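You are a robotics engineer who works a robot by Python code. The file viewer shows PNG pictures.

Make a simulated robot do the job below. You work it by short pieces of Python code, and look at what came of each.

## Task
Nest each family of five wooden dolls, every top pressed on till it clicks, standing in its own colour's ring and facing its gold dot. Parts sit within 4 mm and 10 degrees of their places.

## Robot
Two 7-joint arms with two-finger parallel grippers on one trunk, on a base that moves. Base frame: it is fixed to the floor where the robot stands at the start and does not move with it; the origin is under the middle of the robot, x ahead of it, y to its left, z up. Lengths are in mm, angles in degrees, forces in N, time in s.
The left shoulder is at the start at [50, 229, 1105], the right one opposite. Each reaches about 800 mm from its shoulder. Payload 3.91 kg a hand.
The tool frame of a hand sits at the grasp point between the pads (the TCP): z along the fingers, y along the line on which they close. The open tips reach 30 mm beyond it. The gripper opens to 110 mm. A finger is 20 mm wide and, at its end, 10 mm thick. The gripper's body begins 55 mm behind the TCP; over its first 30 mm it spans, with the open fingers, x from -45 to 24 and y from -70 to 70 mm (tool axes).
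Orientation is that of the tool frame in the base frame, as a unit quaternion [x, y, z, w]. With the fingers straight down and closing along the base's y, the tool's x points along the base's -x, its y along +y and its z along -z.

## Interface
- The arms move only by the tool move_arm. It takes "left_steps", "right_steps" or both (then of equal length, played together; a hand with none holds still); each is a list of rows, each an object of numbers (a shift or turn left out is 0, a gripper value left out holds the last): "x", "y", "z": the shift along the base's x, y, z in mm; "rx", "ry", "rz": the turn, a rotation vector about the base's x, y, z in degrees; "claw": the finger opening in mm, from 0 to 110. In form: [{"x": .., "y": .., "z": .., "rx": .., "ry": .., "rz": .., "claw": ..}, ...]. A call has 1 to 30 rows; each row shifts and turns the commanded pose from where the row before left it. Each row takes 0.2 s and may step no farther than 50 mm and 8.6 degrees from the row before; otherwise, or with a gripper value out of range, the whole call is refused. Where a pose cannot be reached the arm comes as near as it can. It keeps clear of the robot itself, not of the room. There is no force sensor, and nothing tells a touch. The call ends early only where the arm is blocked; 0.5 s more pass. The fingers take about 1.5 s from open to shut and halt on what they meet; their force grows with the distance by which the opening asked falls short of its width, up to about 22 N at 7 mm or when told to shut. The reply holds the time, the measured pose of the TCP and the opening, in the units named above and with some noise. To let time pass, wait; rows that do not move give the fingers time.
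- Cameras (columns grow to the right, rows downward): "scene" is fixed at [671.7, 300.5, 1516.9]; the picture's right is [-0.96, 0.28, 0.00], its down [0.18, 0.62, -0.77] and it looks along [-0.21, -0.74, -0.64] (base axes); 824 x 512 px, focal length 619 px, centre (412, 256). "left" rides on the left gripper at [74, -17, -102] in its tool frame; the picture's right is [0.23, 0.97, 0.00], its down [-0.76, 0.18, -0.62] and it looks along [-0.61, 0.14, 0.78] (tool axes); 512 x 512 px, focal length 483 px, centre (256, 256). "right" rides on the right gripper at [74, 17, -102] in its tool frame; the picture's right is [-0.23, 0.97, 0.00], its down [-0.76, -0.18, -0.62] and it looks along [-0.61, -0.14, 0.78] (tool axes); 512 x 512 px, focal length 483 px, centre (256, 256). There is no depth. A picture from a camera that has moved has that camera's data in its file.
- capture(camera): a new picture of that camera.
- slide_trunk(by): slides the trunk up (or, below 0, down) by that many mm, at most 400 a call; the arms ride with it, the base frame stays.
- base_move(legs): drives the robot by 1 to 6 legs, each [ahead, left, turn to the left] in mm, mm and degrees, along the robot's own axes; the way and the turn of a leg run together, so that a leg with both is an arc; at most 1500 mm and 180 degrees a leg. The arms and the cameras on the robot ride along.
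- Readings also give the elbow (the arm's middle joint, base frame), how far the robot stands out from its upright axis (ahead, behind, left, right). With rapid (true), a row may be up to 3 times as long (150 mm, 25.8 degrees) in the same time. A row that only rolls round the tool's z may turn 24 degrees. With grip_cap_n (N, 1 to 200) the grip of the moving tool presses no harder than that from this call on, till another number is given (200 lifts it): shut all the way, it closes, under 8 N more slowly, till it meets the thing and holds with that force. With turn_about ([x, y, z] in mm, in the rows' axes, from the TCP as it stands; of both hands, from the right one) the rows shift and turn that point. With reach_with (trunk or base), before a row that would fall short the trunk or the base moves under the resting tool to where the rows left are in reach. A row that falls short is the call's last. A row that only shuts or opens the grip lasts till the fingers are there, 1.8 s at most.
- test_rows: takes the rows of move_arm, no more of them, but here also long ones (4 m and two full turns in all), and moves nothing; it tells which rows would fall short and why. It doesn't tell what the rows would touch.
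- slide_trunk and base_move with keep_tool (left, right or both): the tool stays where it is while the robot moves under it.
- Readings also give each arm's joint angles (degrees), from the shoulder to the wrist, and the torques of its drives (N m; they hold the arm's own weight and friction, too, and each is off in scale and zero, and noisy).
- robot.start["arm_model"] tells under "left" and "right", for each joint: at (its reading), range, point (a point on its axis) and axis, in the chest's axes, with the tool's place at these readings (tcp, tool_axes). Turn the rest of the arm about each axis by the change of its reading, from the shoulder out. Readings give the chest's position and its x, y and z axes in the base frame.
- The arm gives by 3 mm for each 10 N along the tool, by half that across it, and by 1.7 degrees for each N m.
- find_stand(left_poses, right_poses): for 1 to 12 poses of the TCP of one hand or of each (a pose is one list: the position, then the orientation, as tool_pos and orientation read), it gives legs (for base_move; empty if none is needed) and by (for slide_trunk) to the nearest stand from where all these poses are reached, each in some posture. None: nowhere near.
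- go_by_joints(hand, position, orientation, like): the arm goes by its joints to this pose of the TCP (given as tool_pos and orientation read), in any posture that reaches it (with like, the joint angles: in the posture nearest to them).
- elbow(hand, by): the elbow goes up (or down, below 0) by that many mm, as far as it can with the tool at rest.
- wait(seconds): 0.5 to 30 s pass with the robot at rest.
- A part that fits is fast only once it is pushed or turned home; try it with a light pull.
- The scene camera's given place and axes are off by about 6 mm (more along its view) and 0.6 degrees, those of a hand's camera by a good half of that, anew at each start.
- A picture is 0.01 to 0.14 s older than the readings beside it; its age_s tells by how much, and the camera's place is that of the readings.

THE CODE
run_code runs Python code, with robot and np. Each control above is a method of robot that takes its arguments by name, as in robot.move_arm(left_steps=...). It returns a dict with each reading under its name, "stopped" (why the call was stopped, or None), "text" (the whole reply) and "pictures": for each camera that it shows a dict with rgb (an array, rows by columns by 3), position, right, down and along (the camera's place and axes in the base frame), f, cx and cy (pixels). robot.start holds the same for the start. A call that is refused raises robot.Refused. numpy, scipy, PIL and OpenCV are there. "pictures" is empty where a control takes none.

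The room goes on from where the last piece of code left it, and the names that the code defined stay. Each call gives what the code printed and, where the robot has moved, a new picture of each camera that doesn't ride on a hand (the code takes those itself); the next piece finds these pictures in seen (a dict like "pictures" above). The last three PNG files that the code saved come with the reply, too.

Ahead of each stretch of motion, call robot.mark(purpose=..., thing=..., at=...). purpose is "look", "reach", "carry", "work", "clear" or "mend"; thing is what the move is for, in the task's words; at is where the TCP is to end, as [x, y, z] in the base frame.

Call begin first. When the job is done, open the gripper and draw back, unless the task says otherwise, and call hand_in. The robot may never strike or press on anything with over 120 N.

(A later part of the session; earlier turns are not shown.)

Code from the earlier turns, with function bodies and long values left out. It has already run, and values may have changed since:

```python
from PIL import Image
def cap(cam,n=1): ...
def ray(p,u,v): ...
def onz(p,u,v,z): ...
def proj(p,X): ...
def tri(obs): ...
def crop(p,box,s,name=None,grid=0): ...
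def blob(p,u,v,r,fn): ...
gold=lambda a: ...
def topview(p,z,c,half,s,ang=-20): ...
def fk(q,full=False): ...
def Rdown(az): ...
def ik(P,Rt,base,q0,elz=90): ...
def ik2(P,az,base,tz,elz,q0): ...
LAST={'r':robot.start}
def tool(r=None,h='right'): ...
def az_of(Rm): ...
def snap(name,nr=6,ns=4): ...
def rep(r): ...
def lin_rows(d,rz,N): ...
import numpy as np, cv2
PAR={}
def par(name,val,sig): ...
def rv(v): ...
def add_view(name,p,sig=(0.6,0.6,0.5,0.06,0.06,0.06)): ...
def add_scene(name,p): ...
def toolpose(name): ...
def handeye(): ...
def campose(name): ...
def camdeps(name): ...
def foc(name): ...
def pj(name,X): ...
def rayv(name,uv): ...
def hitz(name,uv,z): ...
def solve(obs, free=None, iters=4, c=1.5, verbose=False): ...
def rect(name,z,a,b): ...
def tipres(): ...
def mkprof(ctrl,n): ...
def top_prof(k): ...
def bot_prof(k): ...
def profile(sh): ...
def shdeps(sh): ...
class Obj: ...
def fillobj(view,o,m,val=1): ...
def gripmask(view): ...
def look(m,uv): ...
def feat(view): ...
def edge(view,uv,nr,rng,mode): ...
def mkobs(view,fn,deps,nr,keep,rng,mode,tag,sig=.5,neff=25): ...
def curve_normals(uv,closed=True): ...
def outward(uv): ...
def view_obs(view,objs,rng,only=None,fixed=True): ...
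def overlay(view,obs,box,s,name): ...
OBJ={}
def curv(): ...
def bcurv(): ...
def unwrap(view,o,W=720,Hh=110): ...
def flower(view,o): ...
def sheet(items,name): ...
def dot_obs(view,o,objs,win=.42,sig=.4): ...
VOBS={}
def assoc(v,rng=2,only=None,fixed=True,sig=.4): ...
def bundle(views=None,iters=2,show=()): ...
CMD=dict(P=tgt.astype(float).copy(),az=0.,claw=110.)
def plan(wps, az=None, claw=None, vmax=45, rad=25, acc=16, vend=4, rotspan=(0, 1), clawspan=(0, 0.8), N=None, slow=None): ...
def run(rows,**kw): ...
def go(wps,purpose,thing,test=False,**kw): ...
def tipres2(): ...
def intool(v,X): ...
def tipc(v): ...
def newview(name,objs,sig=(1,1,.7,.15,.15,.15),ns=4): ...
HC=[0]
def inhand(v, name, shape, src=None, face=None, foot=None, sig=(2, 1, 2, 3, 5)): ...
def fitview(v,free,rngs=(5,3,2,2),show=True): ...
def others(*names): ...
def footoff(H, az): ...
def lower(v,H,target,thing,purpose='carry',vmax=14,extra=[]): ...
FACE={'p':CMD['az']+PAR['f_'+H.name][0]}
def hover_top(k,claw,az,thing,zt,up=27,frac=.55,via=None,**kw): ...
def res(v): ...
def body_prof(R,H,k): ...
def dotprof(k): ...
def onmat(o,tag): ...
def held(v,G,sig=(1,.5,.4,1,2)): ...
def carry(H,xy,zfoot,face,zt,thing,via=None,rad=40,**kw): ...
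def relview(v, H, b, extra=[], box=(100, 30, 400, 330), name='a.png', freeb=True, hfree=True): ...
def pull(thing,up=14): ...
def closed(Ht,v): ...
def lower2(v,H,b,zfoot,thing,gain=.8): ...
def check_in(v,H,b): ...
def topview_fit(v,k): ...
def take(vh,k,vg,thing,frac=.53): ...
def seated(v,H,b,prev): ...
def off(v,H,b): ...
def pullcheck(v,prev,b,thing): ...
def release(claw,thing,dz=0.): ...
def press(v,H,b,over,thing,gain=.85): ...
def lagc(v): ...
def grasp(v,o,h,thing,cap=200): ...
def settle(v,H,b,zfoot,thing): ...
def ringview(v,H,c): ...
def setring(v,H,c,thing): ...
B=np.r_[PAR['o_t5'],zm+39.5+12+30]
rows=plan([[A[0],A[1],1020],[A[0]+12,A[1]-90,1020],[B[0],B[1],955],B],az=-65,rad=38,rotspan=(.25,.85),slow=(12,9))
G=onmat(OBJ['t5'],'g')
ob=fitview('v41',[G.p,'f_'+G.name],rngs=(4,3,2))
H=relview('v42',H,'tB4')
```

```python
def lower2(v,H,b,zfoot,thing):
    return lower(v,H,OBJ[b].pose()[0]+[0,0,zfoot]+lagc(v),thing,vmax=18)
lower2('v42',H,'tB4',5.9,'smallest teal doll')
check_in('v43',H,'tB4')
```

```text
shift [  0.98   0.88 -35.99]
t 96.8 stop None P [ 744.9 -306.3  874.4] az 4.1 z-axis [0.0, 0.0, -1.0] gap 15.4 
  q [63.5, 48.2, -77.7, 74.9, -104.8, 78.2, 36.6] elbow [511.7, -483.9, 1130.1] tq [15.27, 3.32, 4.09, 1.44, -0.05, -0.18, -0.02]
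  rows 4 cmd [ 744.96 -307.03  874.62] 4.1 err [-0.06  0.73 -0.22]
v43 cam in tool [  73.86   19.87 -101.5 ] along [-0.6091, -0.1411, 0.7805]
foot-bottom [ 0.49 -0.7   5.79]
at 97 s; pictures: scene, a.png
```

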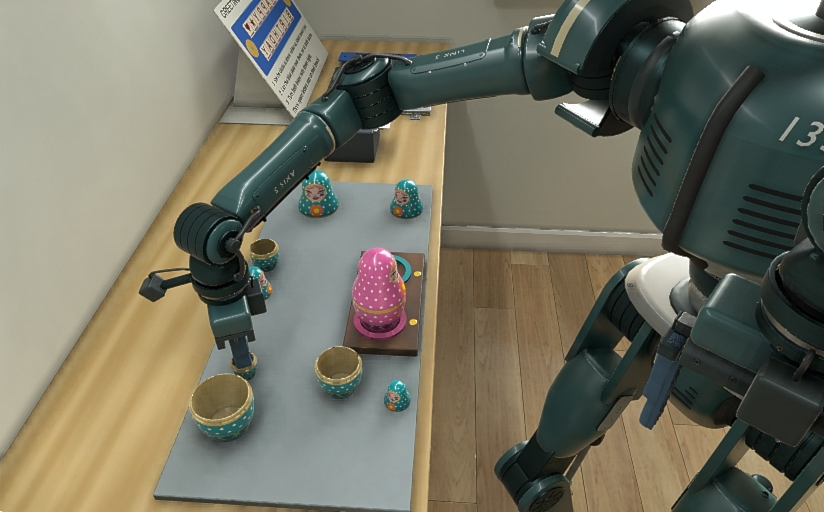

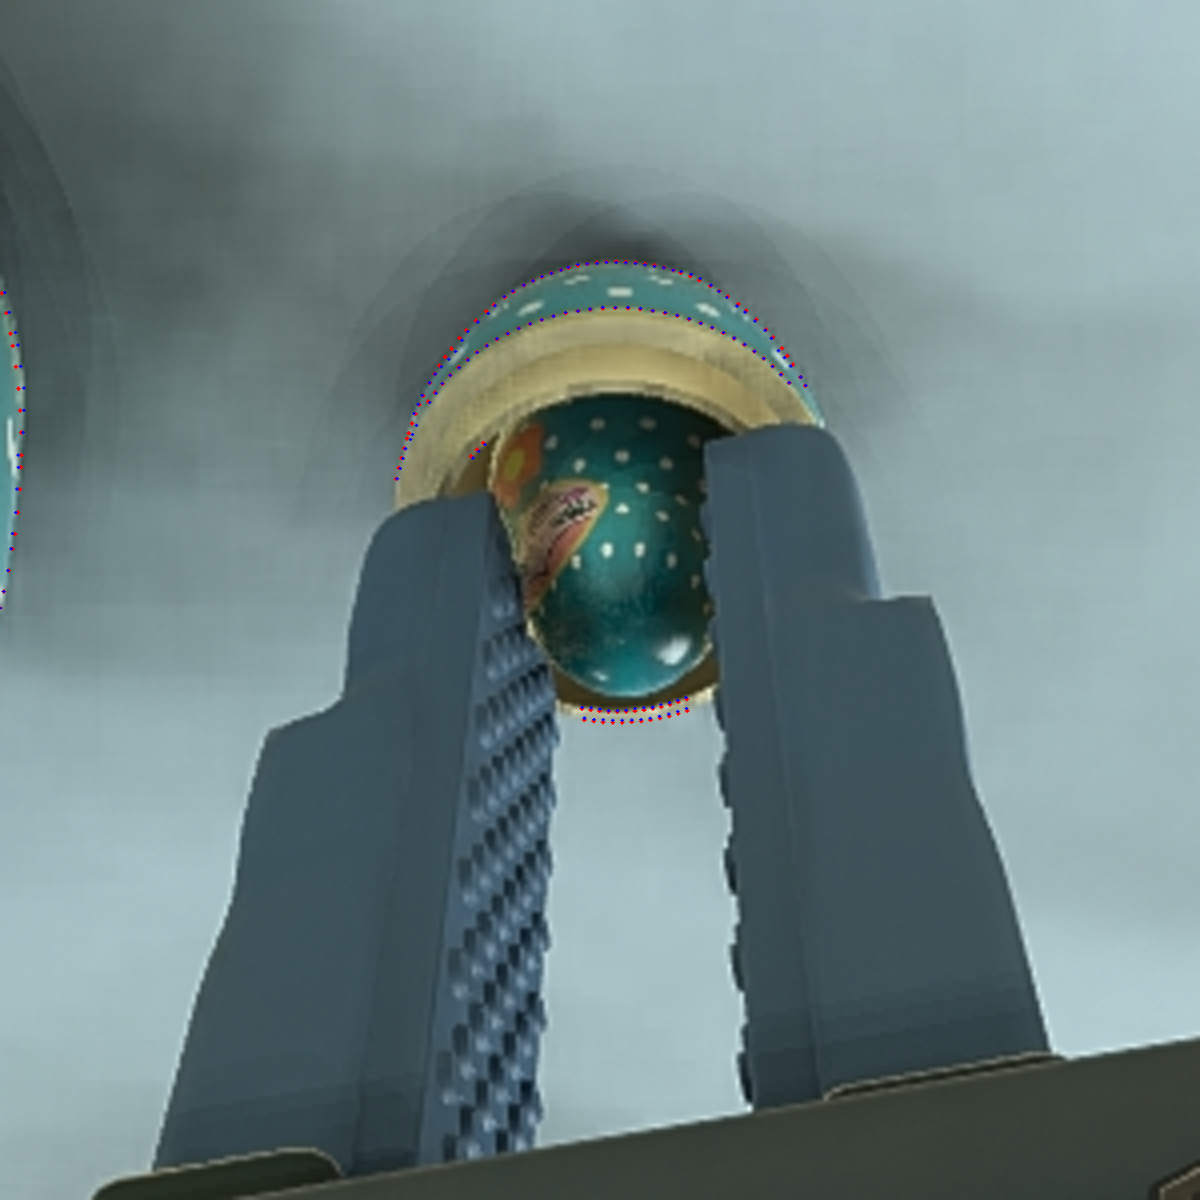

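```python
FACE['t']=CMD['az']+PAR['f_'+H.name][0]
release(28,'smallest teal doll')
p=cap('right',4);crop(p,(150,50,370,250),4,'b.png')
hover_top('tT4',40,15,'top of the fourth teal doll',935,slow=(12,9))
topview_fit('v44','tT4')
```

```text
t 97.4 stop None P [ 745.  -309.   874.7] az 4.1 z-axis [0.0, 0.0, -1.0] gap 28.3 
  q [63.5, 48.4, -77.7, 75.0, -104.8, 78.1, 36.6] elbow [510.7, -485.7, 1133.5] tq [15.24, 3.69, 4.45, 1.51, 0.0, -0.06, 0.0]
  rows 1 cmd [ 744.96 -307.03  874.62] 4.1 err [ 0.04 -1.97  0.08]
t 100.1 stop None P [ 551.  -207.4  888. ] az 14.8 z-axis [0.0, 0.0, -1.0] gap 40.2 
  q [59.0, 51.2, -83.7, 119.2, -115.6, 83.7, 67.9] elbow [496.8, -499.4, 1115.0] tq [10.67, 2.7, 3.98, 2.44, -0.03, -0.19, -0.02]
  rows 11 cmd [ 550.22 -205.31  887.  ] 15.0 err [ 0.78 -2.09  1.  ]
v44 cam in tool [ 72.37  16.97 -99.7 ] along [-0.6067, -0.1413, 0.7823]
pose_v44 [ 0.   -0.13 -0.28  0.1  -0.06  0.12] [0.07 0.11 0.21 0.1  0.08 0.07]
o_tT4 [ 550.14 -205.56] [0.08 0.14]
f_tT4 [47.79] [0.23]
[('tB2:sil', 61, 0.11), ('tB2:rim', 30, 0.1), ('tT4:sil', 99, 0.35), ('mat1', 11, 0.13), ('board1', 6, 0.19), ('tT4:dots', 21, 0.06)]
flower (np.float64(48.1), 386, np.float64(0.998))
at 100 s; pictures: scene, b.png, a.png
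```

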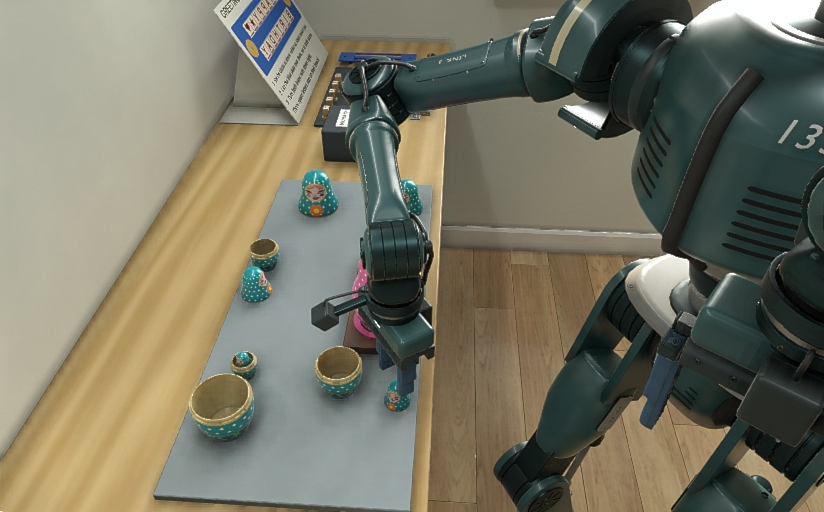

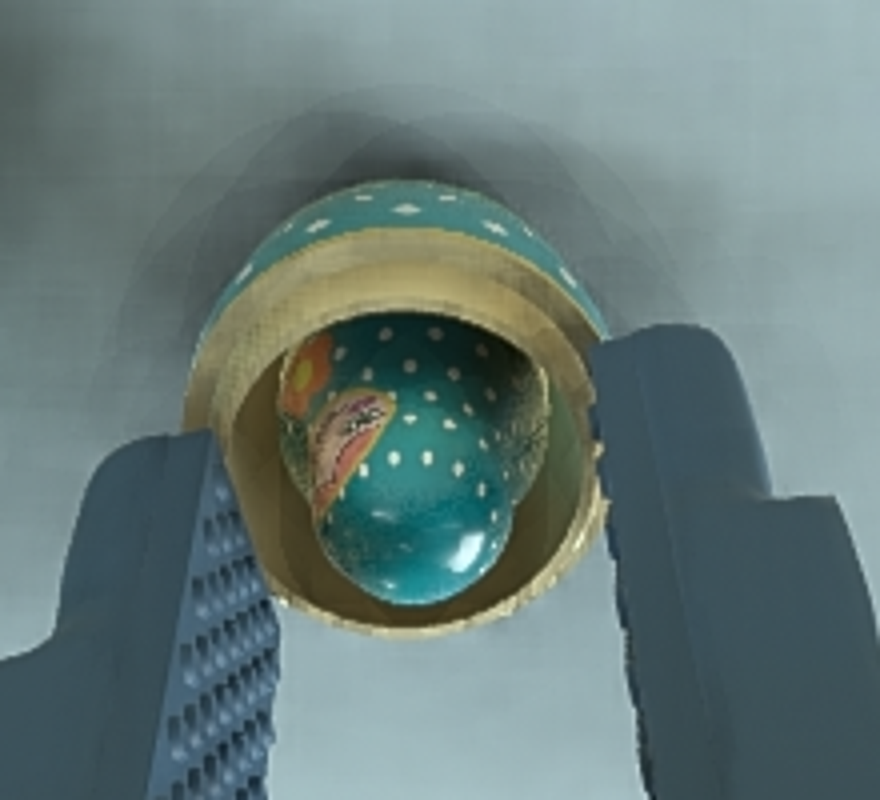

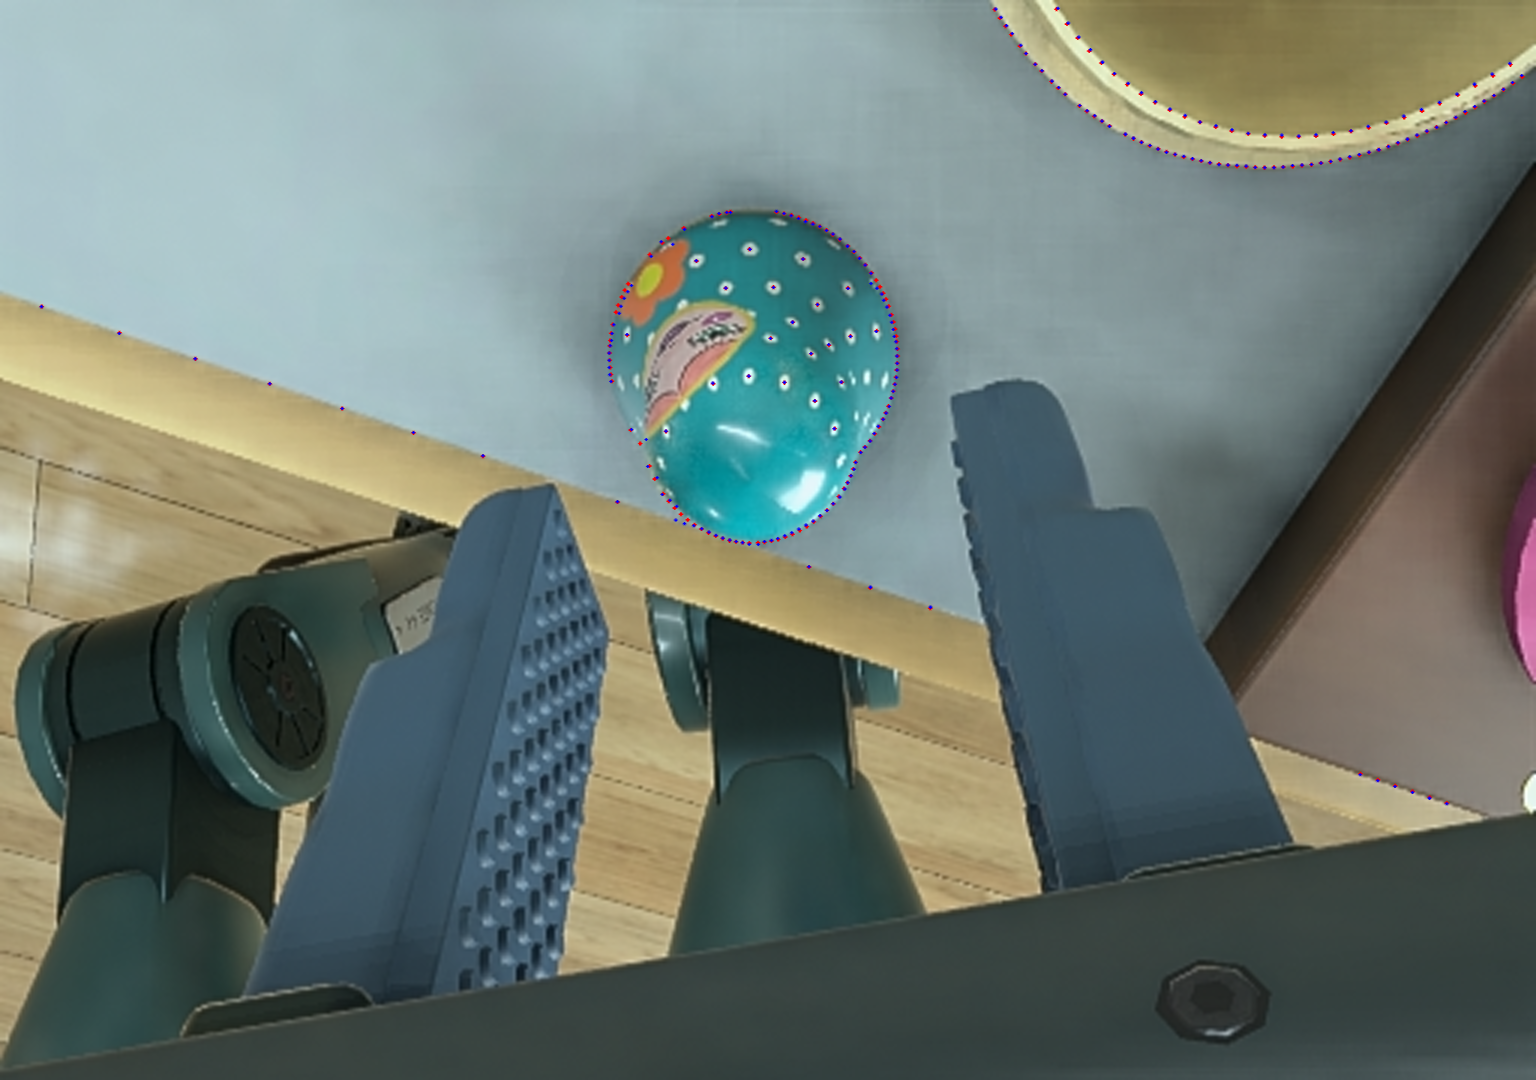

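```python
def take2(vh,k,vg,thing,frac=.55):
    s=k[2];grasp(vh,OBJ[k],PAR['T'+s][1]*frac,thing,cap=200)
    G=onmat(OBJ[k],'g');newview(vg,others(k)+[G]);fitview(vg,[],rngs=(5,3),show=False);fitview(vg,[G.p,'f_'+G.name],rngs=(4,3,2))
    ft=intool(vg,G.pose()[0]);print('foot in tool',ft);overlay(vg,VOBS[vg],(80,0,430,330),3,'b.png')
    gap=LAST['r']['right_finger_gap'];nd=[len(o[3]['me']) for o in VOBS[vg] if o[3]['tag']==G.name+':dots']
    assert abs(gap-1.4*PAR['T'+s][0])<2.5 and np.linalg.norm(ft[:2])<3 and nd and nd[0]>8,'grip not as planned'
    H=held(vg,G);del OBJ[k];return H
H=take2('v44','tT4','v45','top of the fourth teal doll',frac=.54)
carry(H,PAR['o_tB4'],38,FACE['t'],80,'top of the fourth teal doll',rad=30)
H=relview('v46',H,'tB4')
```

```text
shift [ -0.11   1.06 -25.71]
t 101.6 stop None P [ 550.3 -204.3  860.4] az 14.8 z-axis [0.002, 0.0003, -1.0] gap 24.7 
  q [56.4, 50.0, -85.1, 116.6, -118.7, 81.0, 67.5] elbow [494.6, -497.2, 1104.8] tq [11.33, 2.52, 3.85, 2.7, 0.04, -0.04, 0.0]
  rows 5 cmd [ 550.11 -204.25  861.29] 15.0 err [ 0.19 -0.05 -0.89]
v45 cam in tool [  73.15   19.12 -102.25] along [-0.6089, -0.1427, 0.7803]
pose_v45 [-0.75 -0.55  0.06  0.03  0.19  0.01] [0.11 0.16 0.19 0.1  0.09 0.11]
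o_tT4g [ 550.18 -205.68] [0.08 0.17]
f_tT4g [47.65] [0.25]
[('tB2:sil', 55, 0.14), ('tB2:rim', 25, 0.13), ('tT4g:sil', 67, 0.37), ('mat1', 7, 0.12), ('tT4g:dots', 19, 0.13)]
foot in tool [ 1.07  0.12 49.69]
t 104.2 stop None P [ 744.3 -310.2  898.6] az 14.8 z-axis [0.002, 0.0003, -1.0] gap 24.7 
  q [65.8, 50.2, -77.3, 77.9, -103.6, 80.8, 26.6] elbow [511.1, -490.4, 1144.7] tq [14.79, 2.91, 4.25, 0.86, -0.08, -0.21, -0.07]
  rows 11 cmd [ 743.94 -308.04  898.7 ] 15.1 err [ 0.36 -2.16 -0.1 ]
v46 cam in tool [  73.31   18.12 -102.45] along [-0.6076, -0.1438, 0.7811]
pose_v46 [-0.77 -0.36  0.56  0.15  0.03  0.02] [0.13 0.11 0.31 0.08 0.08 0.06]
o_tT4h33 [ 0.57  0.07 50.   -0.18 -0.59] [0.1  0.07 0.25 0.16 0.19]
f_tT4h33 [32.76] [0.22]
o_tB4 [ 744.83 -307.73] [0.12 0.09]
[('tB4:sil', 62, 0.25), ('tB4:seam', 31, 0.1), ('tB2:sil', 8, 0.35), ('tB1:sil', 54, 0.27), ('tB1:rim', 40, 0.09), ('tB1:seam', 14, 0.25), ('tB1:floor', 27, 0.13), ('tT4h33:sil', 70, 0.38), ('tT4h33:dots', 21, 0.14)]
foot-bottom [-0.98 -3.02 38.44] tilt [0.49 0.06] face 47.6
at 104 s; pictures: scene, b.png, a.png
```

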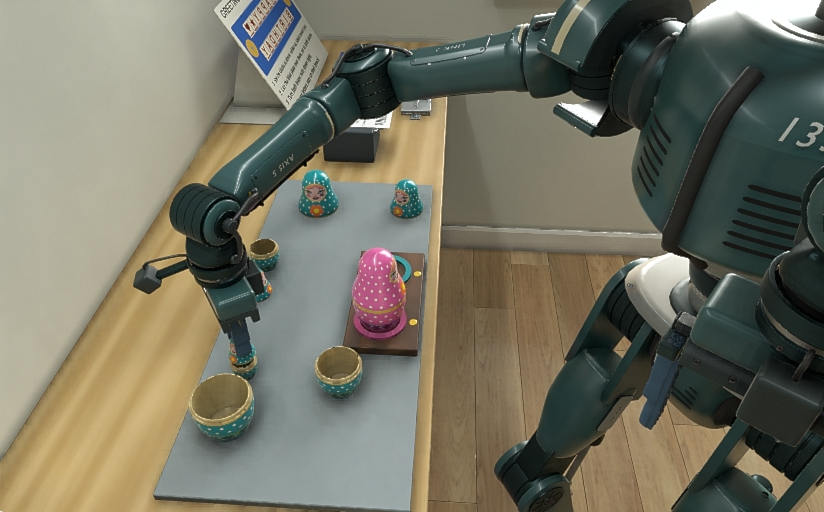

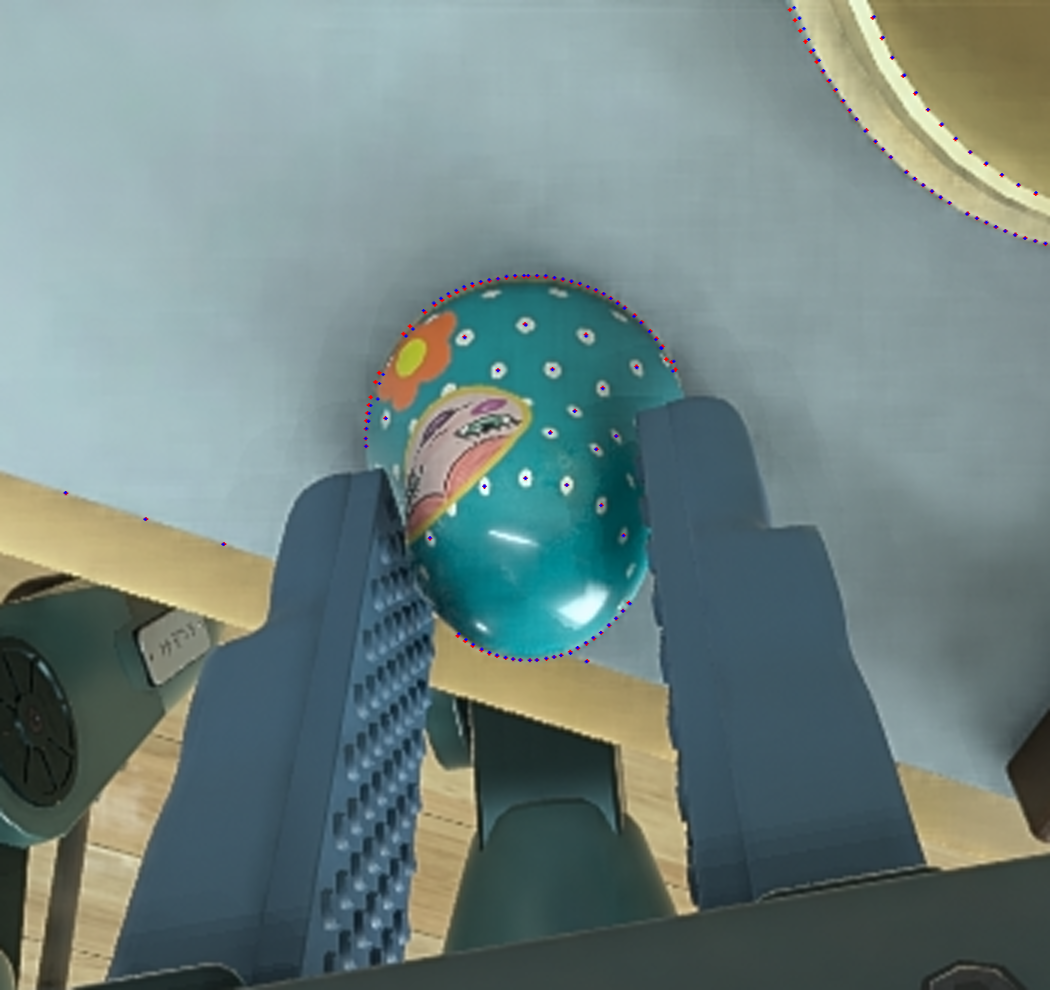

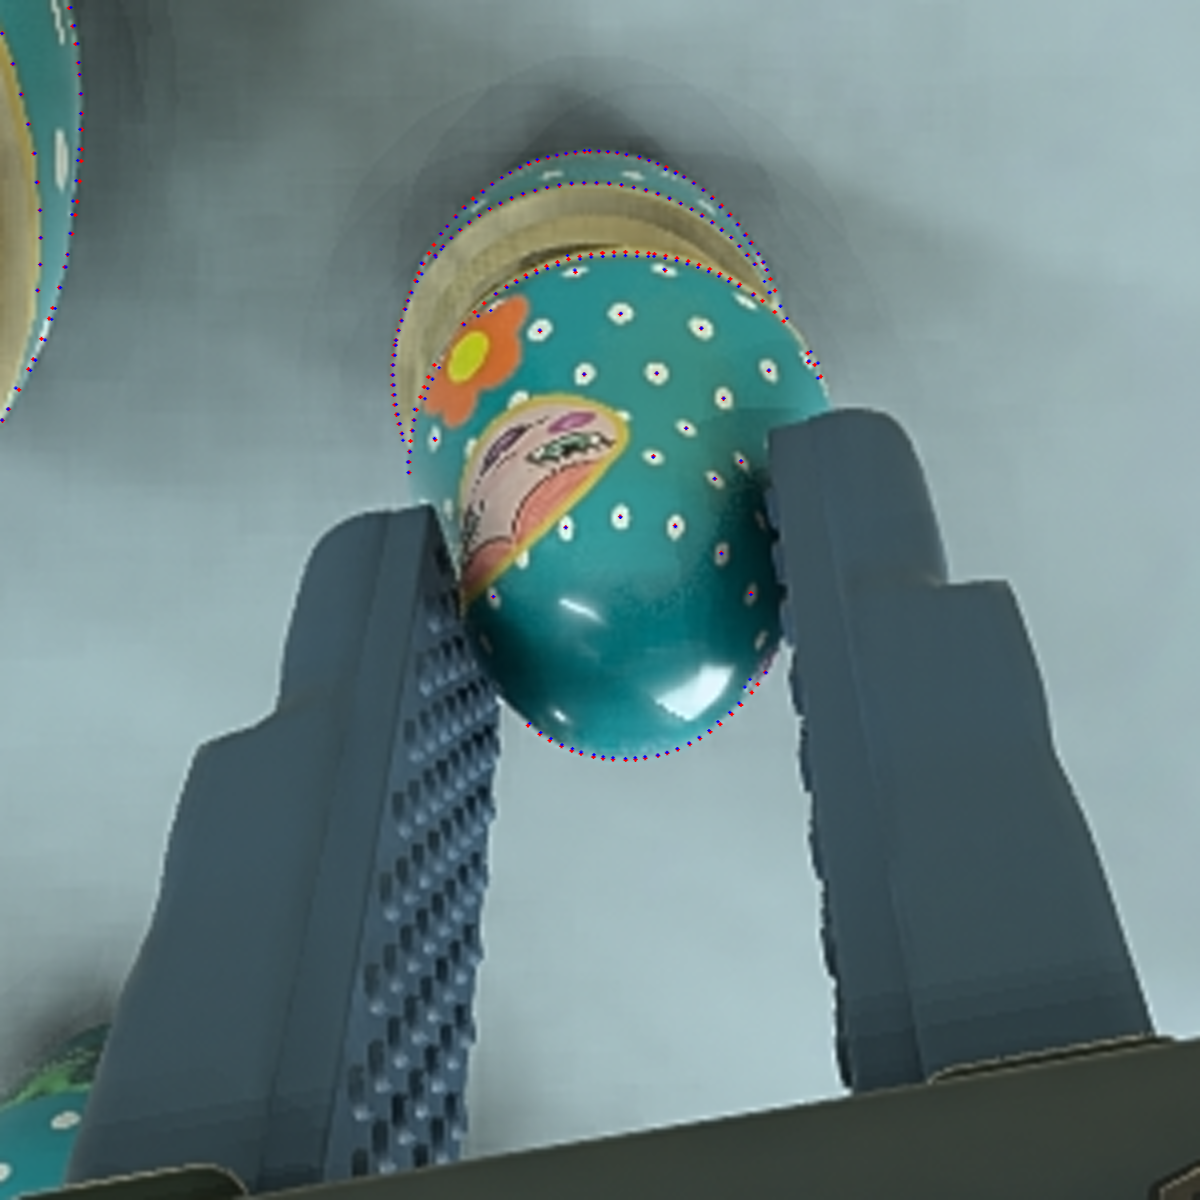

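```python
def fit_top(v0,v1,v2,H,b,thing,over):
    settle(v0,H,b,PAR['B'+b[2]][1]+7.2,thing);H=relview(v1,H,b,box=(100,0,400,300),name='c.png')
    if off(v1,H,b)<1.3 and H.pose(v1)[0][2]-PAR['zm'][0]>PAR['B'+b[2]][1]+5.5:
        press(v1,H,b,over,thing,gain=.75);return seated(v2,H,b,v1)
    print('NOT PRESSED');return H
Htop=fit_top('v46','v47','v48',H,'tB4','top of the fourth teal doll',4.5)
```

```text
shift [ 0.57  1.63 -4.32]
t 104.9 stop None P [ 744.1 -308.2  895.3] az 14.8 z-axis [0.002, 0.0003, -1.0] gap 24.7 
  q [65.4, 49.6, -77.4, 77.5, -103.9, 80.3, 26.8] elbow [513.1, -489.7, 1139.4] tq [15.13, 2.81, 4.35, 1.19, 0.0, -0.19, 0.0]
  rows 2 cmd [ 744.51 -306.41  894.38] 15.1 err [-0.41 -1.79  0.92]
v47 cam in tool [  73.36   17.93 -103.05] along [-0.6079, -0.1431, 0.7811]
pose_v47 [-0.36  0.23 -0.49  0.09  0.04  0.01] [0.23 0.12 0.3  0.08 0.08 0.14]
o_tT4h34 [ 0.51  0.06 50.11 -0.24 -0.6 ] [0.09 0.07 0.25 0.15 0.18]
f_tT4h34 [32.64] [0.21]
o_tB4 [ 744.87 -307.85] [0.21 0.13]
[('tB4:sil', 56, 0.24), ('tB4:seam', 32, 0.13), ('tB1:sil', 58, 0.27), ('tB1:rim', 41, 0.11), ('tB1:seam', 15, 0.15), ('tB1:floor', 27, 0.15), ('tT4h34:sil', 71, 0.22), ('tT4h34:dots', 22, 0.15)]
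foot-bottom [-0.88 -0.31 34.28] tilt [0.5  0.19] face 47.5
shift [  0.66   0.23 -12.08]
t 106.2 stop None P [ 745.5 -308.3  887. ] az 14.9 z-axis [0.004, 0.0005, -1.0] gap 24.6 
  q [64.7, 48.9, -77.6, 75.9, -104.3, 79.2, 26.2] elbow [508.2, -487.5, 1135.2] tq [12.27, 2.52, 2.69, 1.04, -0.07, -0.28, 0.04]
  rows 6 cmd [ 745.17 -306.18  882.3 ] 15.1 err [ 0.33 -2.12  4.7 ]
v48 cam in tool [  74.49   18.36 -101.1 ] along [-0.6079, -0.1423, 0.7812]
in hand [ 0.73  0.11 49.74 -0.27 -0.58] foot-bottom [ 1.66 -1.31 25.89] seat 26.701709714962963 tilt [0.35 0.16] face 47.6
at 106 s; pictures: scene, c.png, a.png, b.png
```

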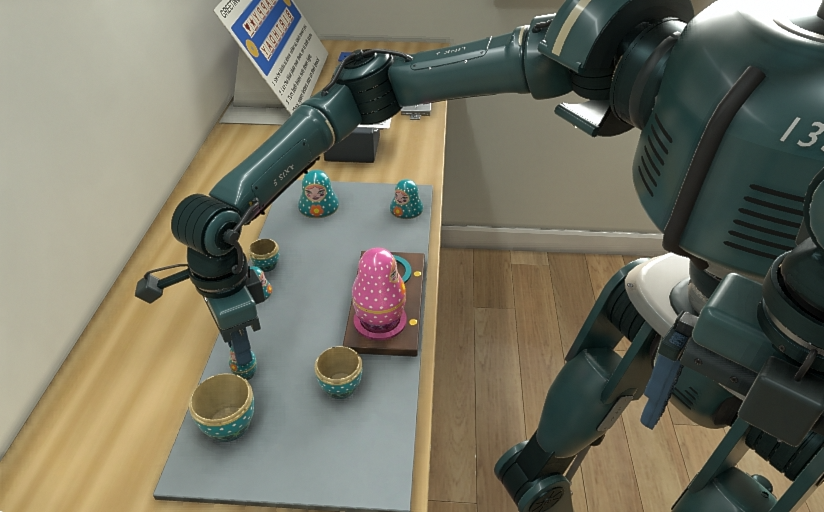

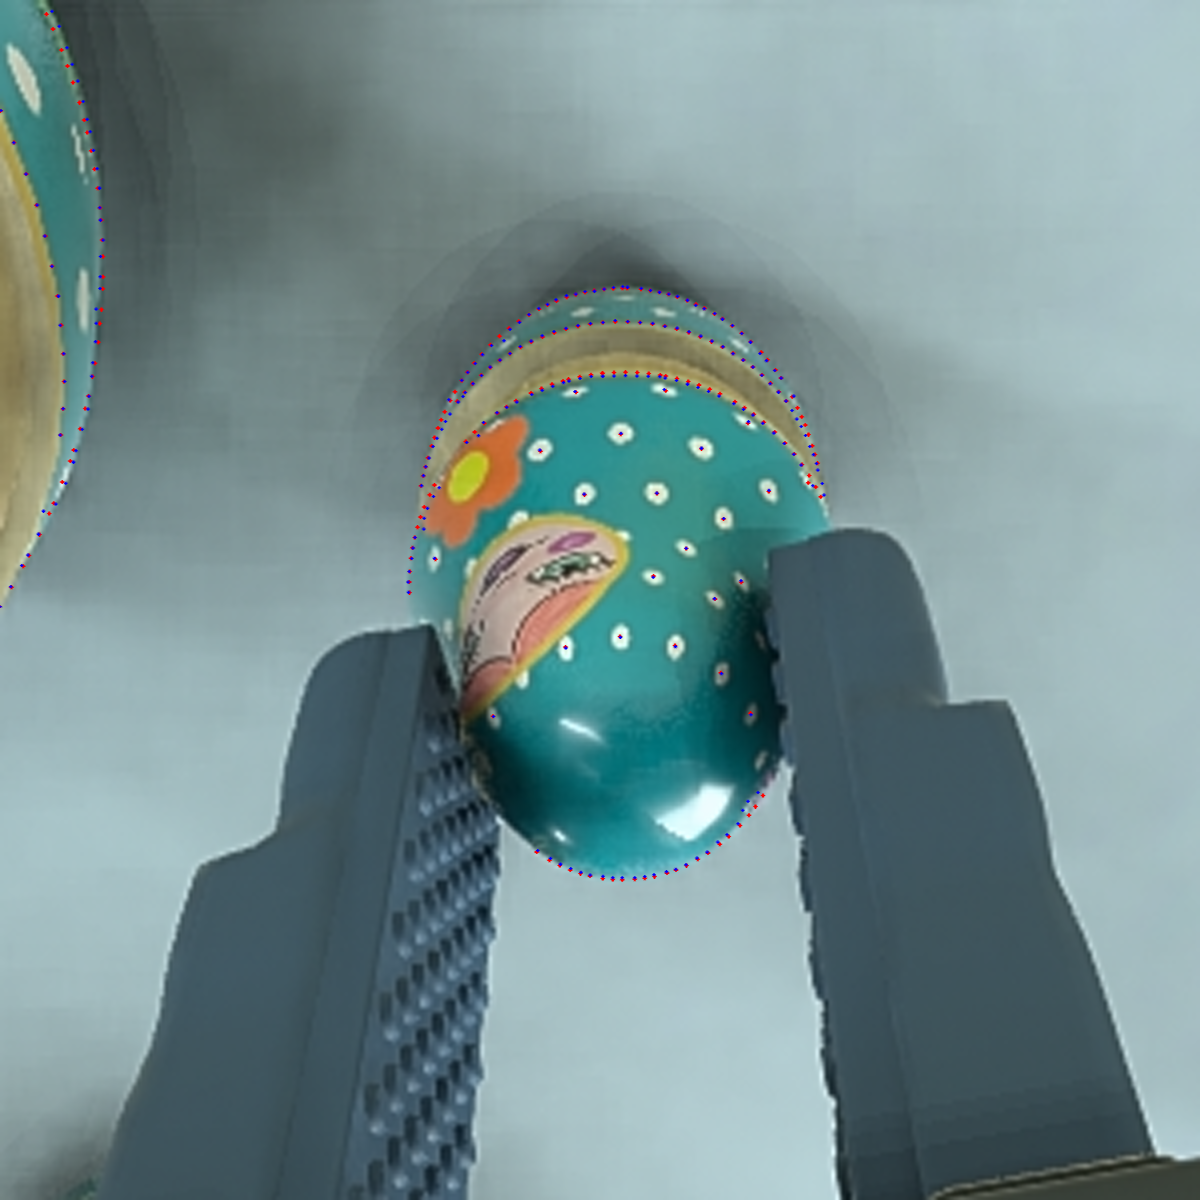

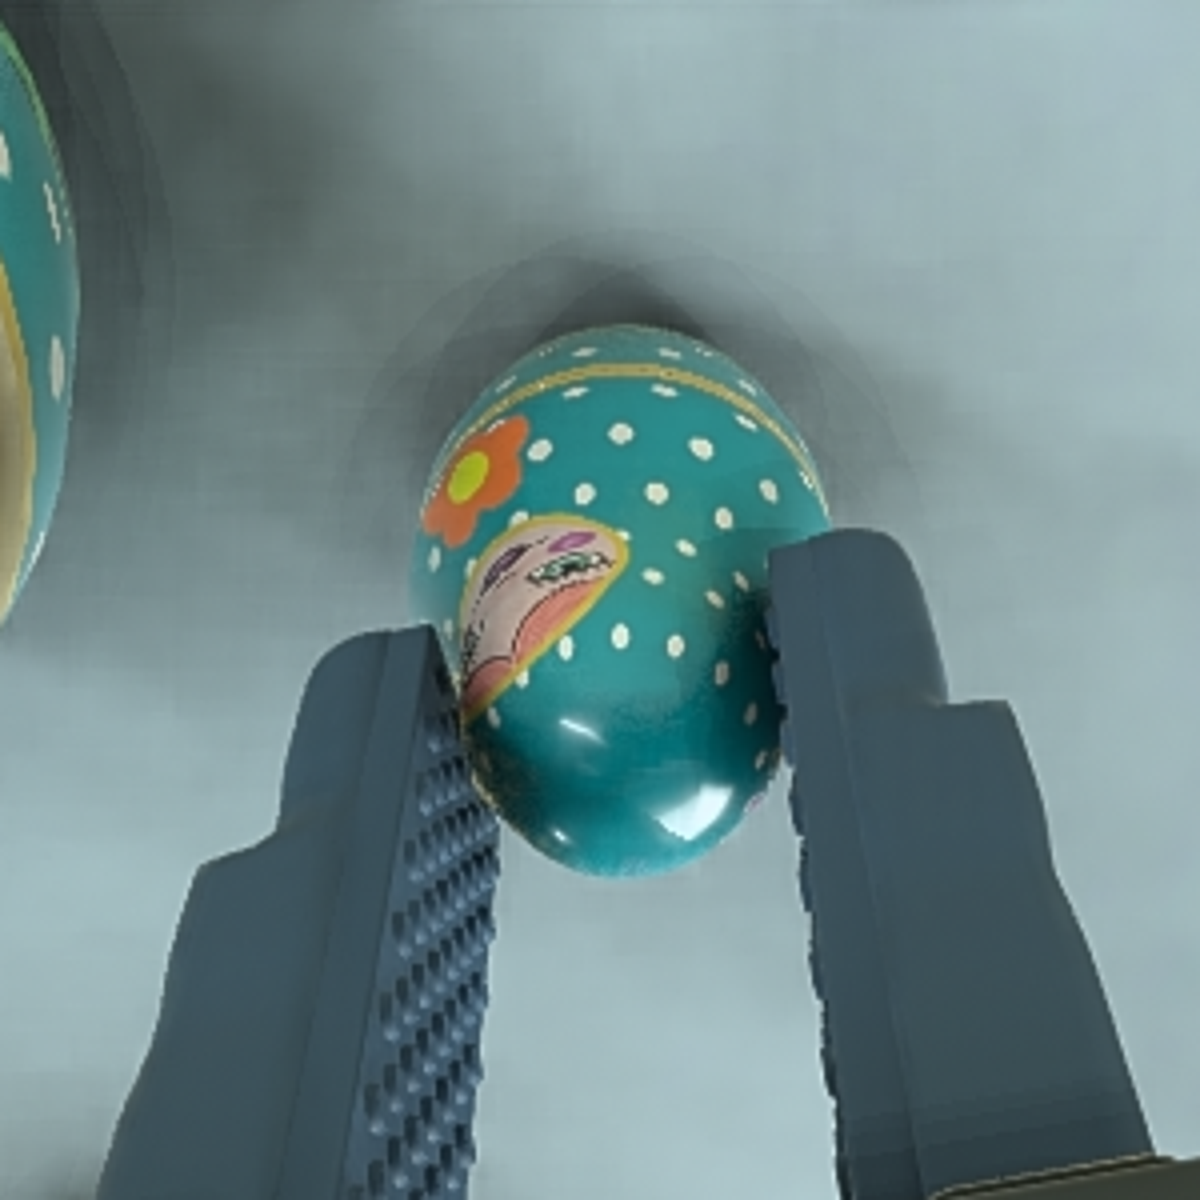

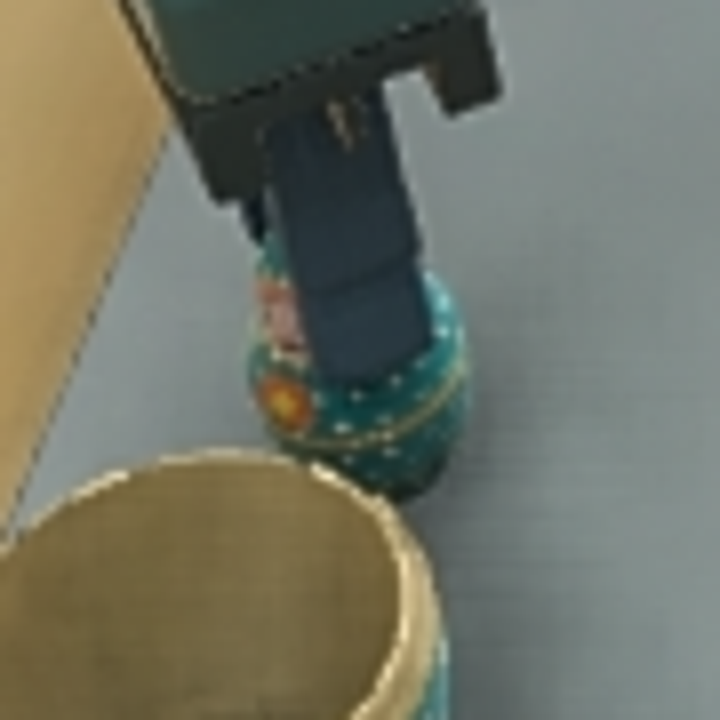

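```python
pullcheck('v49','v48','tB4','fourth teal doll')
```

```text
t 107.1 stop None P [ 746.9 -308.4  897.9] az 14.9 z-axis [0.002, 0.0003, -1.0] gap 24.7 
  q [65.7, 49.5, -77.2, 77.2, -103.8, 80.6, 26.5] elbow [511.6, -489.0, 1141.1] tq [15.9, 3.22, 4.34, 1.19, 0.09, 0.03, -0.02]
  rows 3 cmd [ 745.17 -306.18  897.3 ] 15.1 err [ 1.73 -2.22  0.6 ]
v49 cam in tool [  71.89   16.45 -100.75] along [-0.6072, -0.1431, 0.7816]
at 107 s; pictures: scene, a.png, b.png
```

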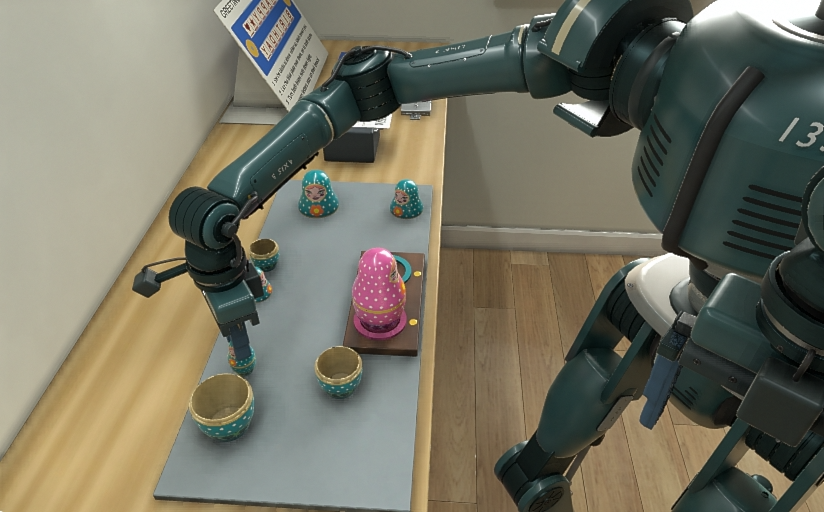

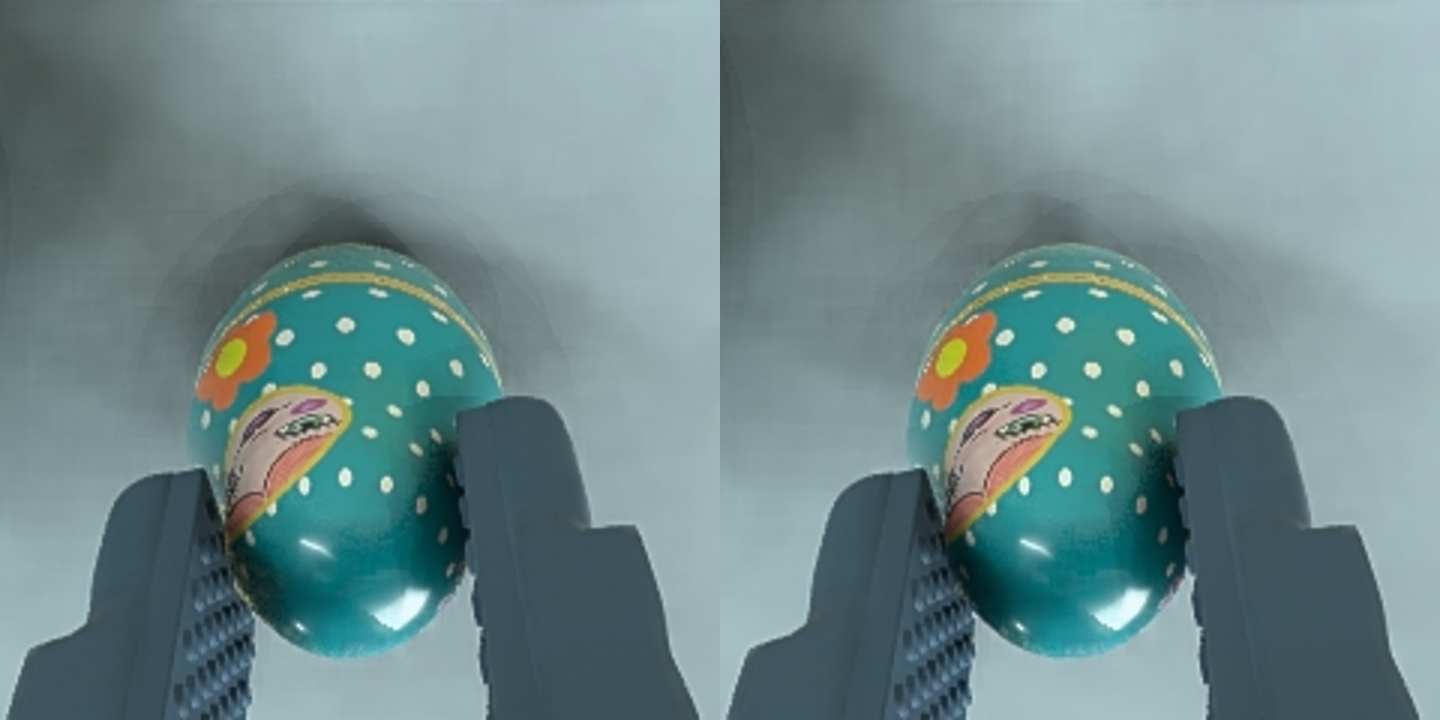

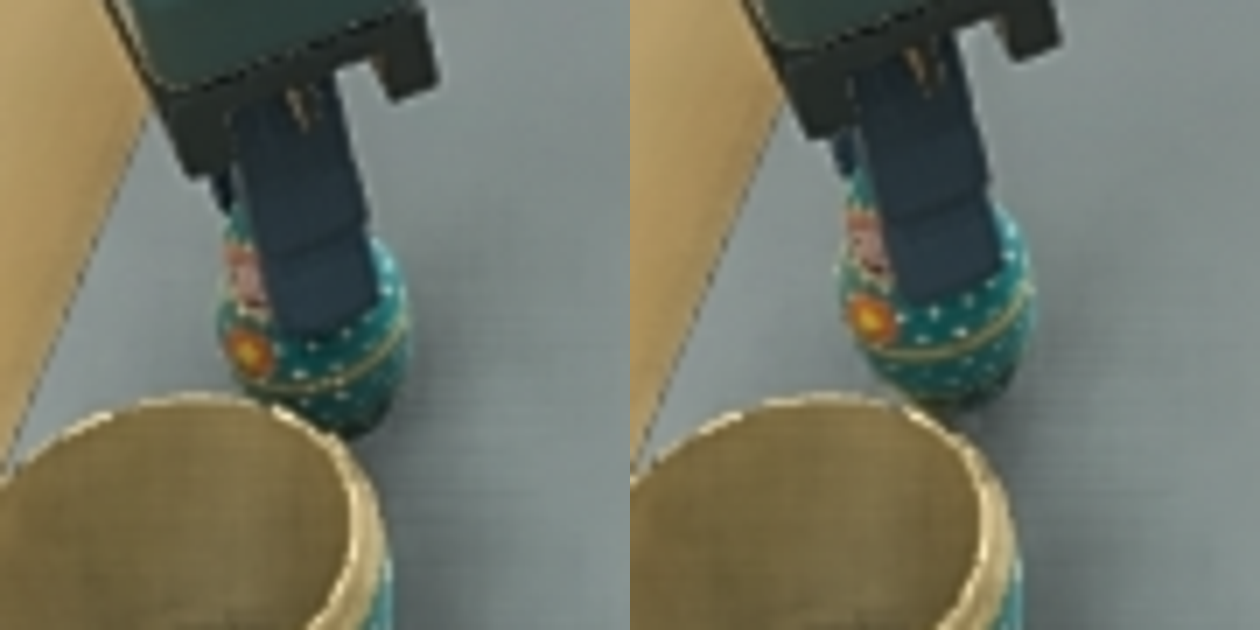

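```python
H=closed(Htop,'v48');del OBJ['tB4']
carry(H,PAR['o_tB3'],50,95,78,'fourth teal doll',rad=28)
H=relview('v50',H,'tB3',box=(100,0,400,300))
```

```text
t 109.7 stop None P [ 694.3 -541.6  937.8] az 62.1 z-axis [0.0, 0.0, -1.0] gap 24.7 
  q [61.8, 79.3, -74.3, 80.0, -93.0, 77.3, -47.3] elbow [406.7, -596.4, 1193.8] tq [9.86, 6.2, 4.56, 0.47, 0.0, -0.15, 0.05]
  rows 11 cmd [ 693.86 -538.85  937.45] 62.4 err [ 0.44 -2.75  0.35]
v50 cam in tool [  73.02   18.03 -100.4 ] along [-0.6071, -0.1413, 0.7819]
pose_v50 [-1.06  0.15  0.06  0.03  0.01  0.13] [0.3  0.43 0.29 0.1  0.11 0.08]
o_tT4h37 [ 0.69  0.2  76.57 -0.24 -0.29] [0.1  0.1  0.25 0.12 0.13]
f_tT4h37 [32.58] [0.21]
o_tB3 [ 694.13 -538.8 ] [0.17 0.31]
[('tT1:sil', 25, 0.07), ('tB3:sil', 93, 0.09), ('tB3:rim', 70, 0.1), ('tB3:seam', 27, 0.08), ('tB3:floor', 29, 0.09), ('tT4h37:sil', 78, 0.19), ('mat0', 8, 0.1), ('tT4h37:dots', 21, 0.1)]
foot-bottom [-0.17 -2.8  49.49] tilt [-0.07  0.35] face 94.8
at 110 s; pictures: scene, a.png
```

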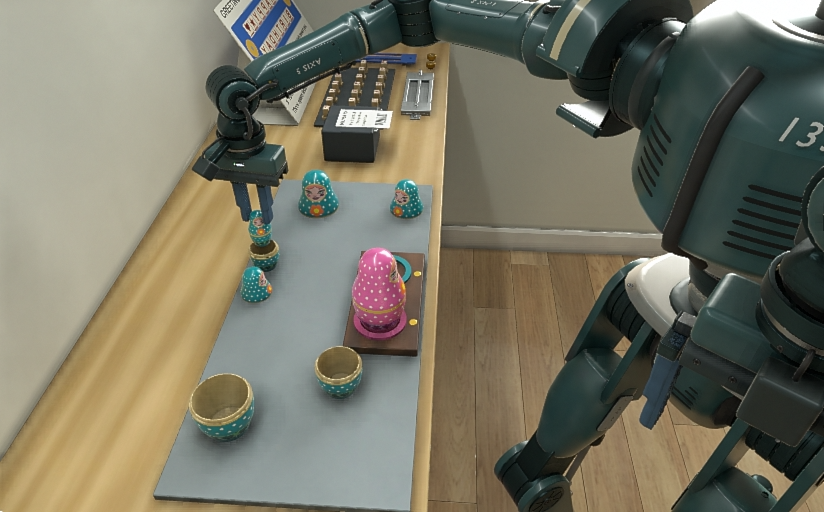

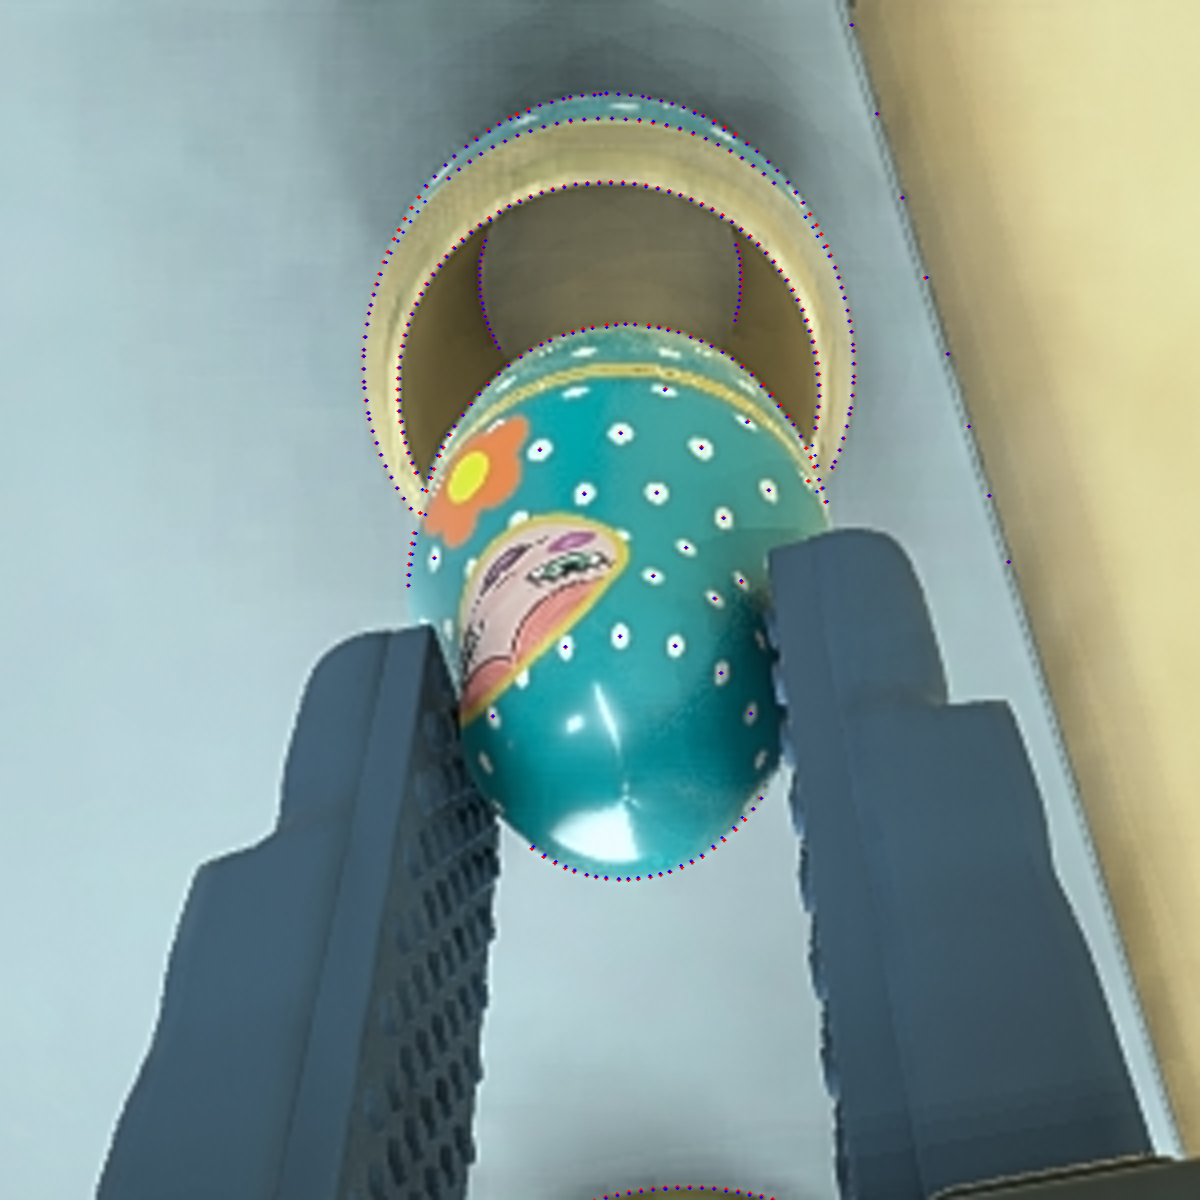

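```python
def lagc(v):
    e=toolpose(v)[0]-CMD['P']-[0,-1.2,0];e[2]*=.5;return .6*e
def put_in(v0,v1,H,b,thing,claw):
    lower2(v0,H,b,4.3,thing);check_in(v1,H,b);Image.open('a.png').save('c.png');d=H.pose(v1)[0]-OBJ[b].pose()[0]
    assert np.linalg.norm(d[:2])<2 and d[2]<6.5,'not placed as planned'
    FACE['t']=CMD['az']+PAR['f_'+H.name][0];release(claw,thing,-(d[2]-4.2) if d[2]>5.2 else 0)
put_in('v50','v51',H,'tB3','fourth teal doll',38)
hover_top('tT3',50,72,'top of the third teal doll',925,slow=(12,9))
topview_fit('v52','tT3')
```

```text
shift [ -0.06   1.54 -45.31]
t 110.9 stop None P [ 694.7 -536.9  893. ] az 62.3 z-axis [-0.0007, -0.0027, -1.0] gap 24.7 
  q [57.5, 76.3, -76.0, 77.0, -93.4, 71.2, -47.4] elbow [414.4, -588.3, 1181.7] tq [9.49, 6.71, 4.25, 0.21, -0.03, -0.19, 0.04]
  rows 5 cmd [ 693.8  -537.31  892.14] 62.4 err [0.9  0.41 0.86]
v51 cam in tool [  72.6    17.9  -101.59] along [-0.6049, -0.1449, 0.7831]
foot-bottom [0.4  1.97 6.  ]
Traceback (most recent call last):
  File "code66", line 8, in <module>
    put_in('v50','v51',H,'tB3','fourth teal doll',38)
    ~~~~~~^^^^^^^^^^^^^^^^^^^^^^^^^^^^^^^^^^^^^^^^^^^
  File "code66", line 6, in put_in
    assert np.linalg.norm(d[:2])<2 and d[2]<6.5,'not placed as planned'
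           ^^^^^^^^^^^^^^^^^^^^^^^^^^^^^^^^^^^^
AssertionError: not placed as planned
at 111 s; pictures: scene, a.png, c.png
```

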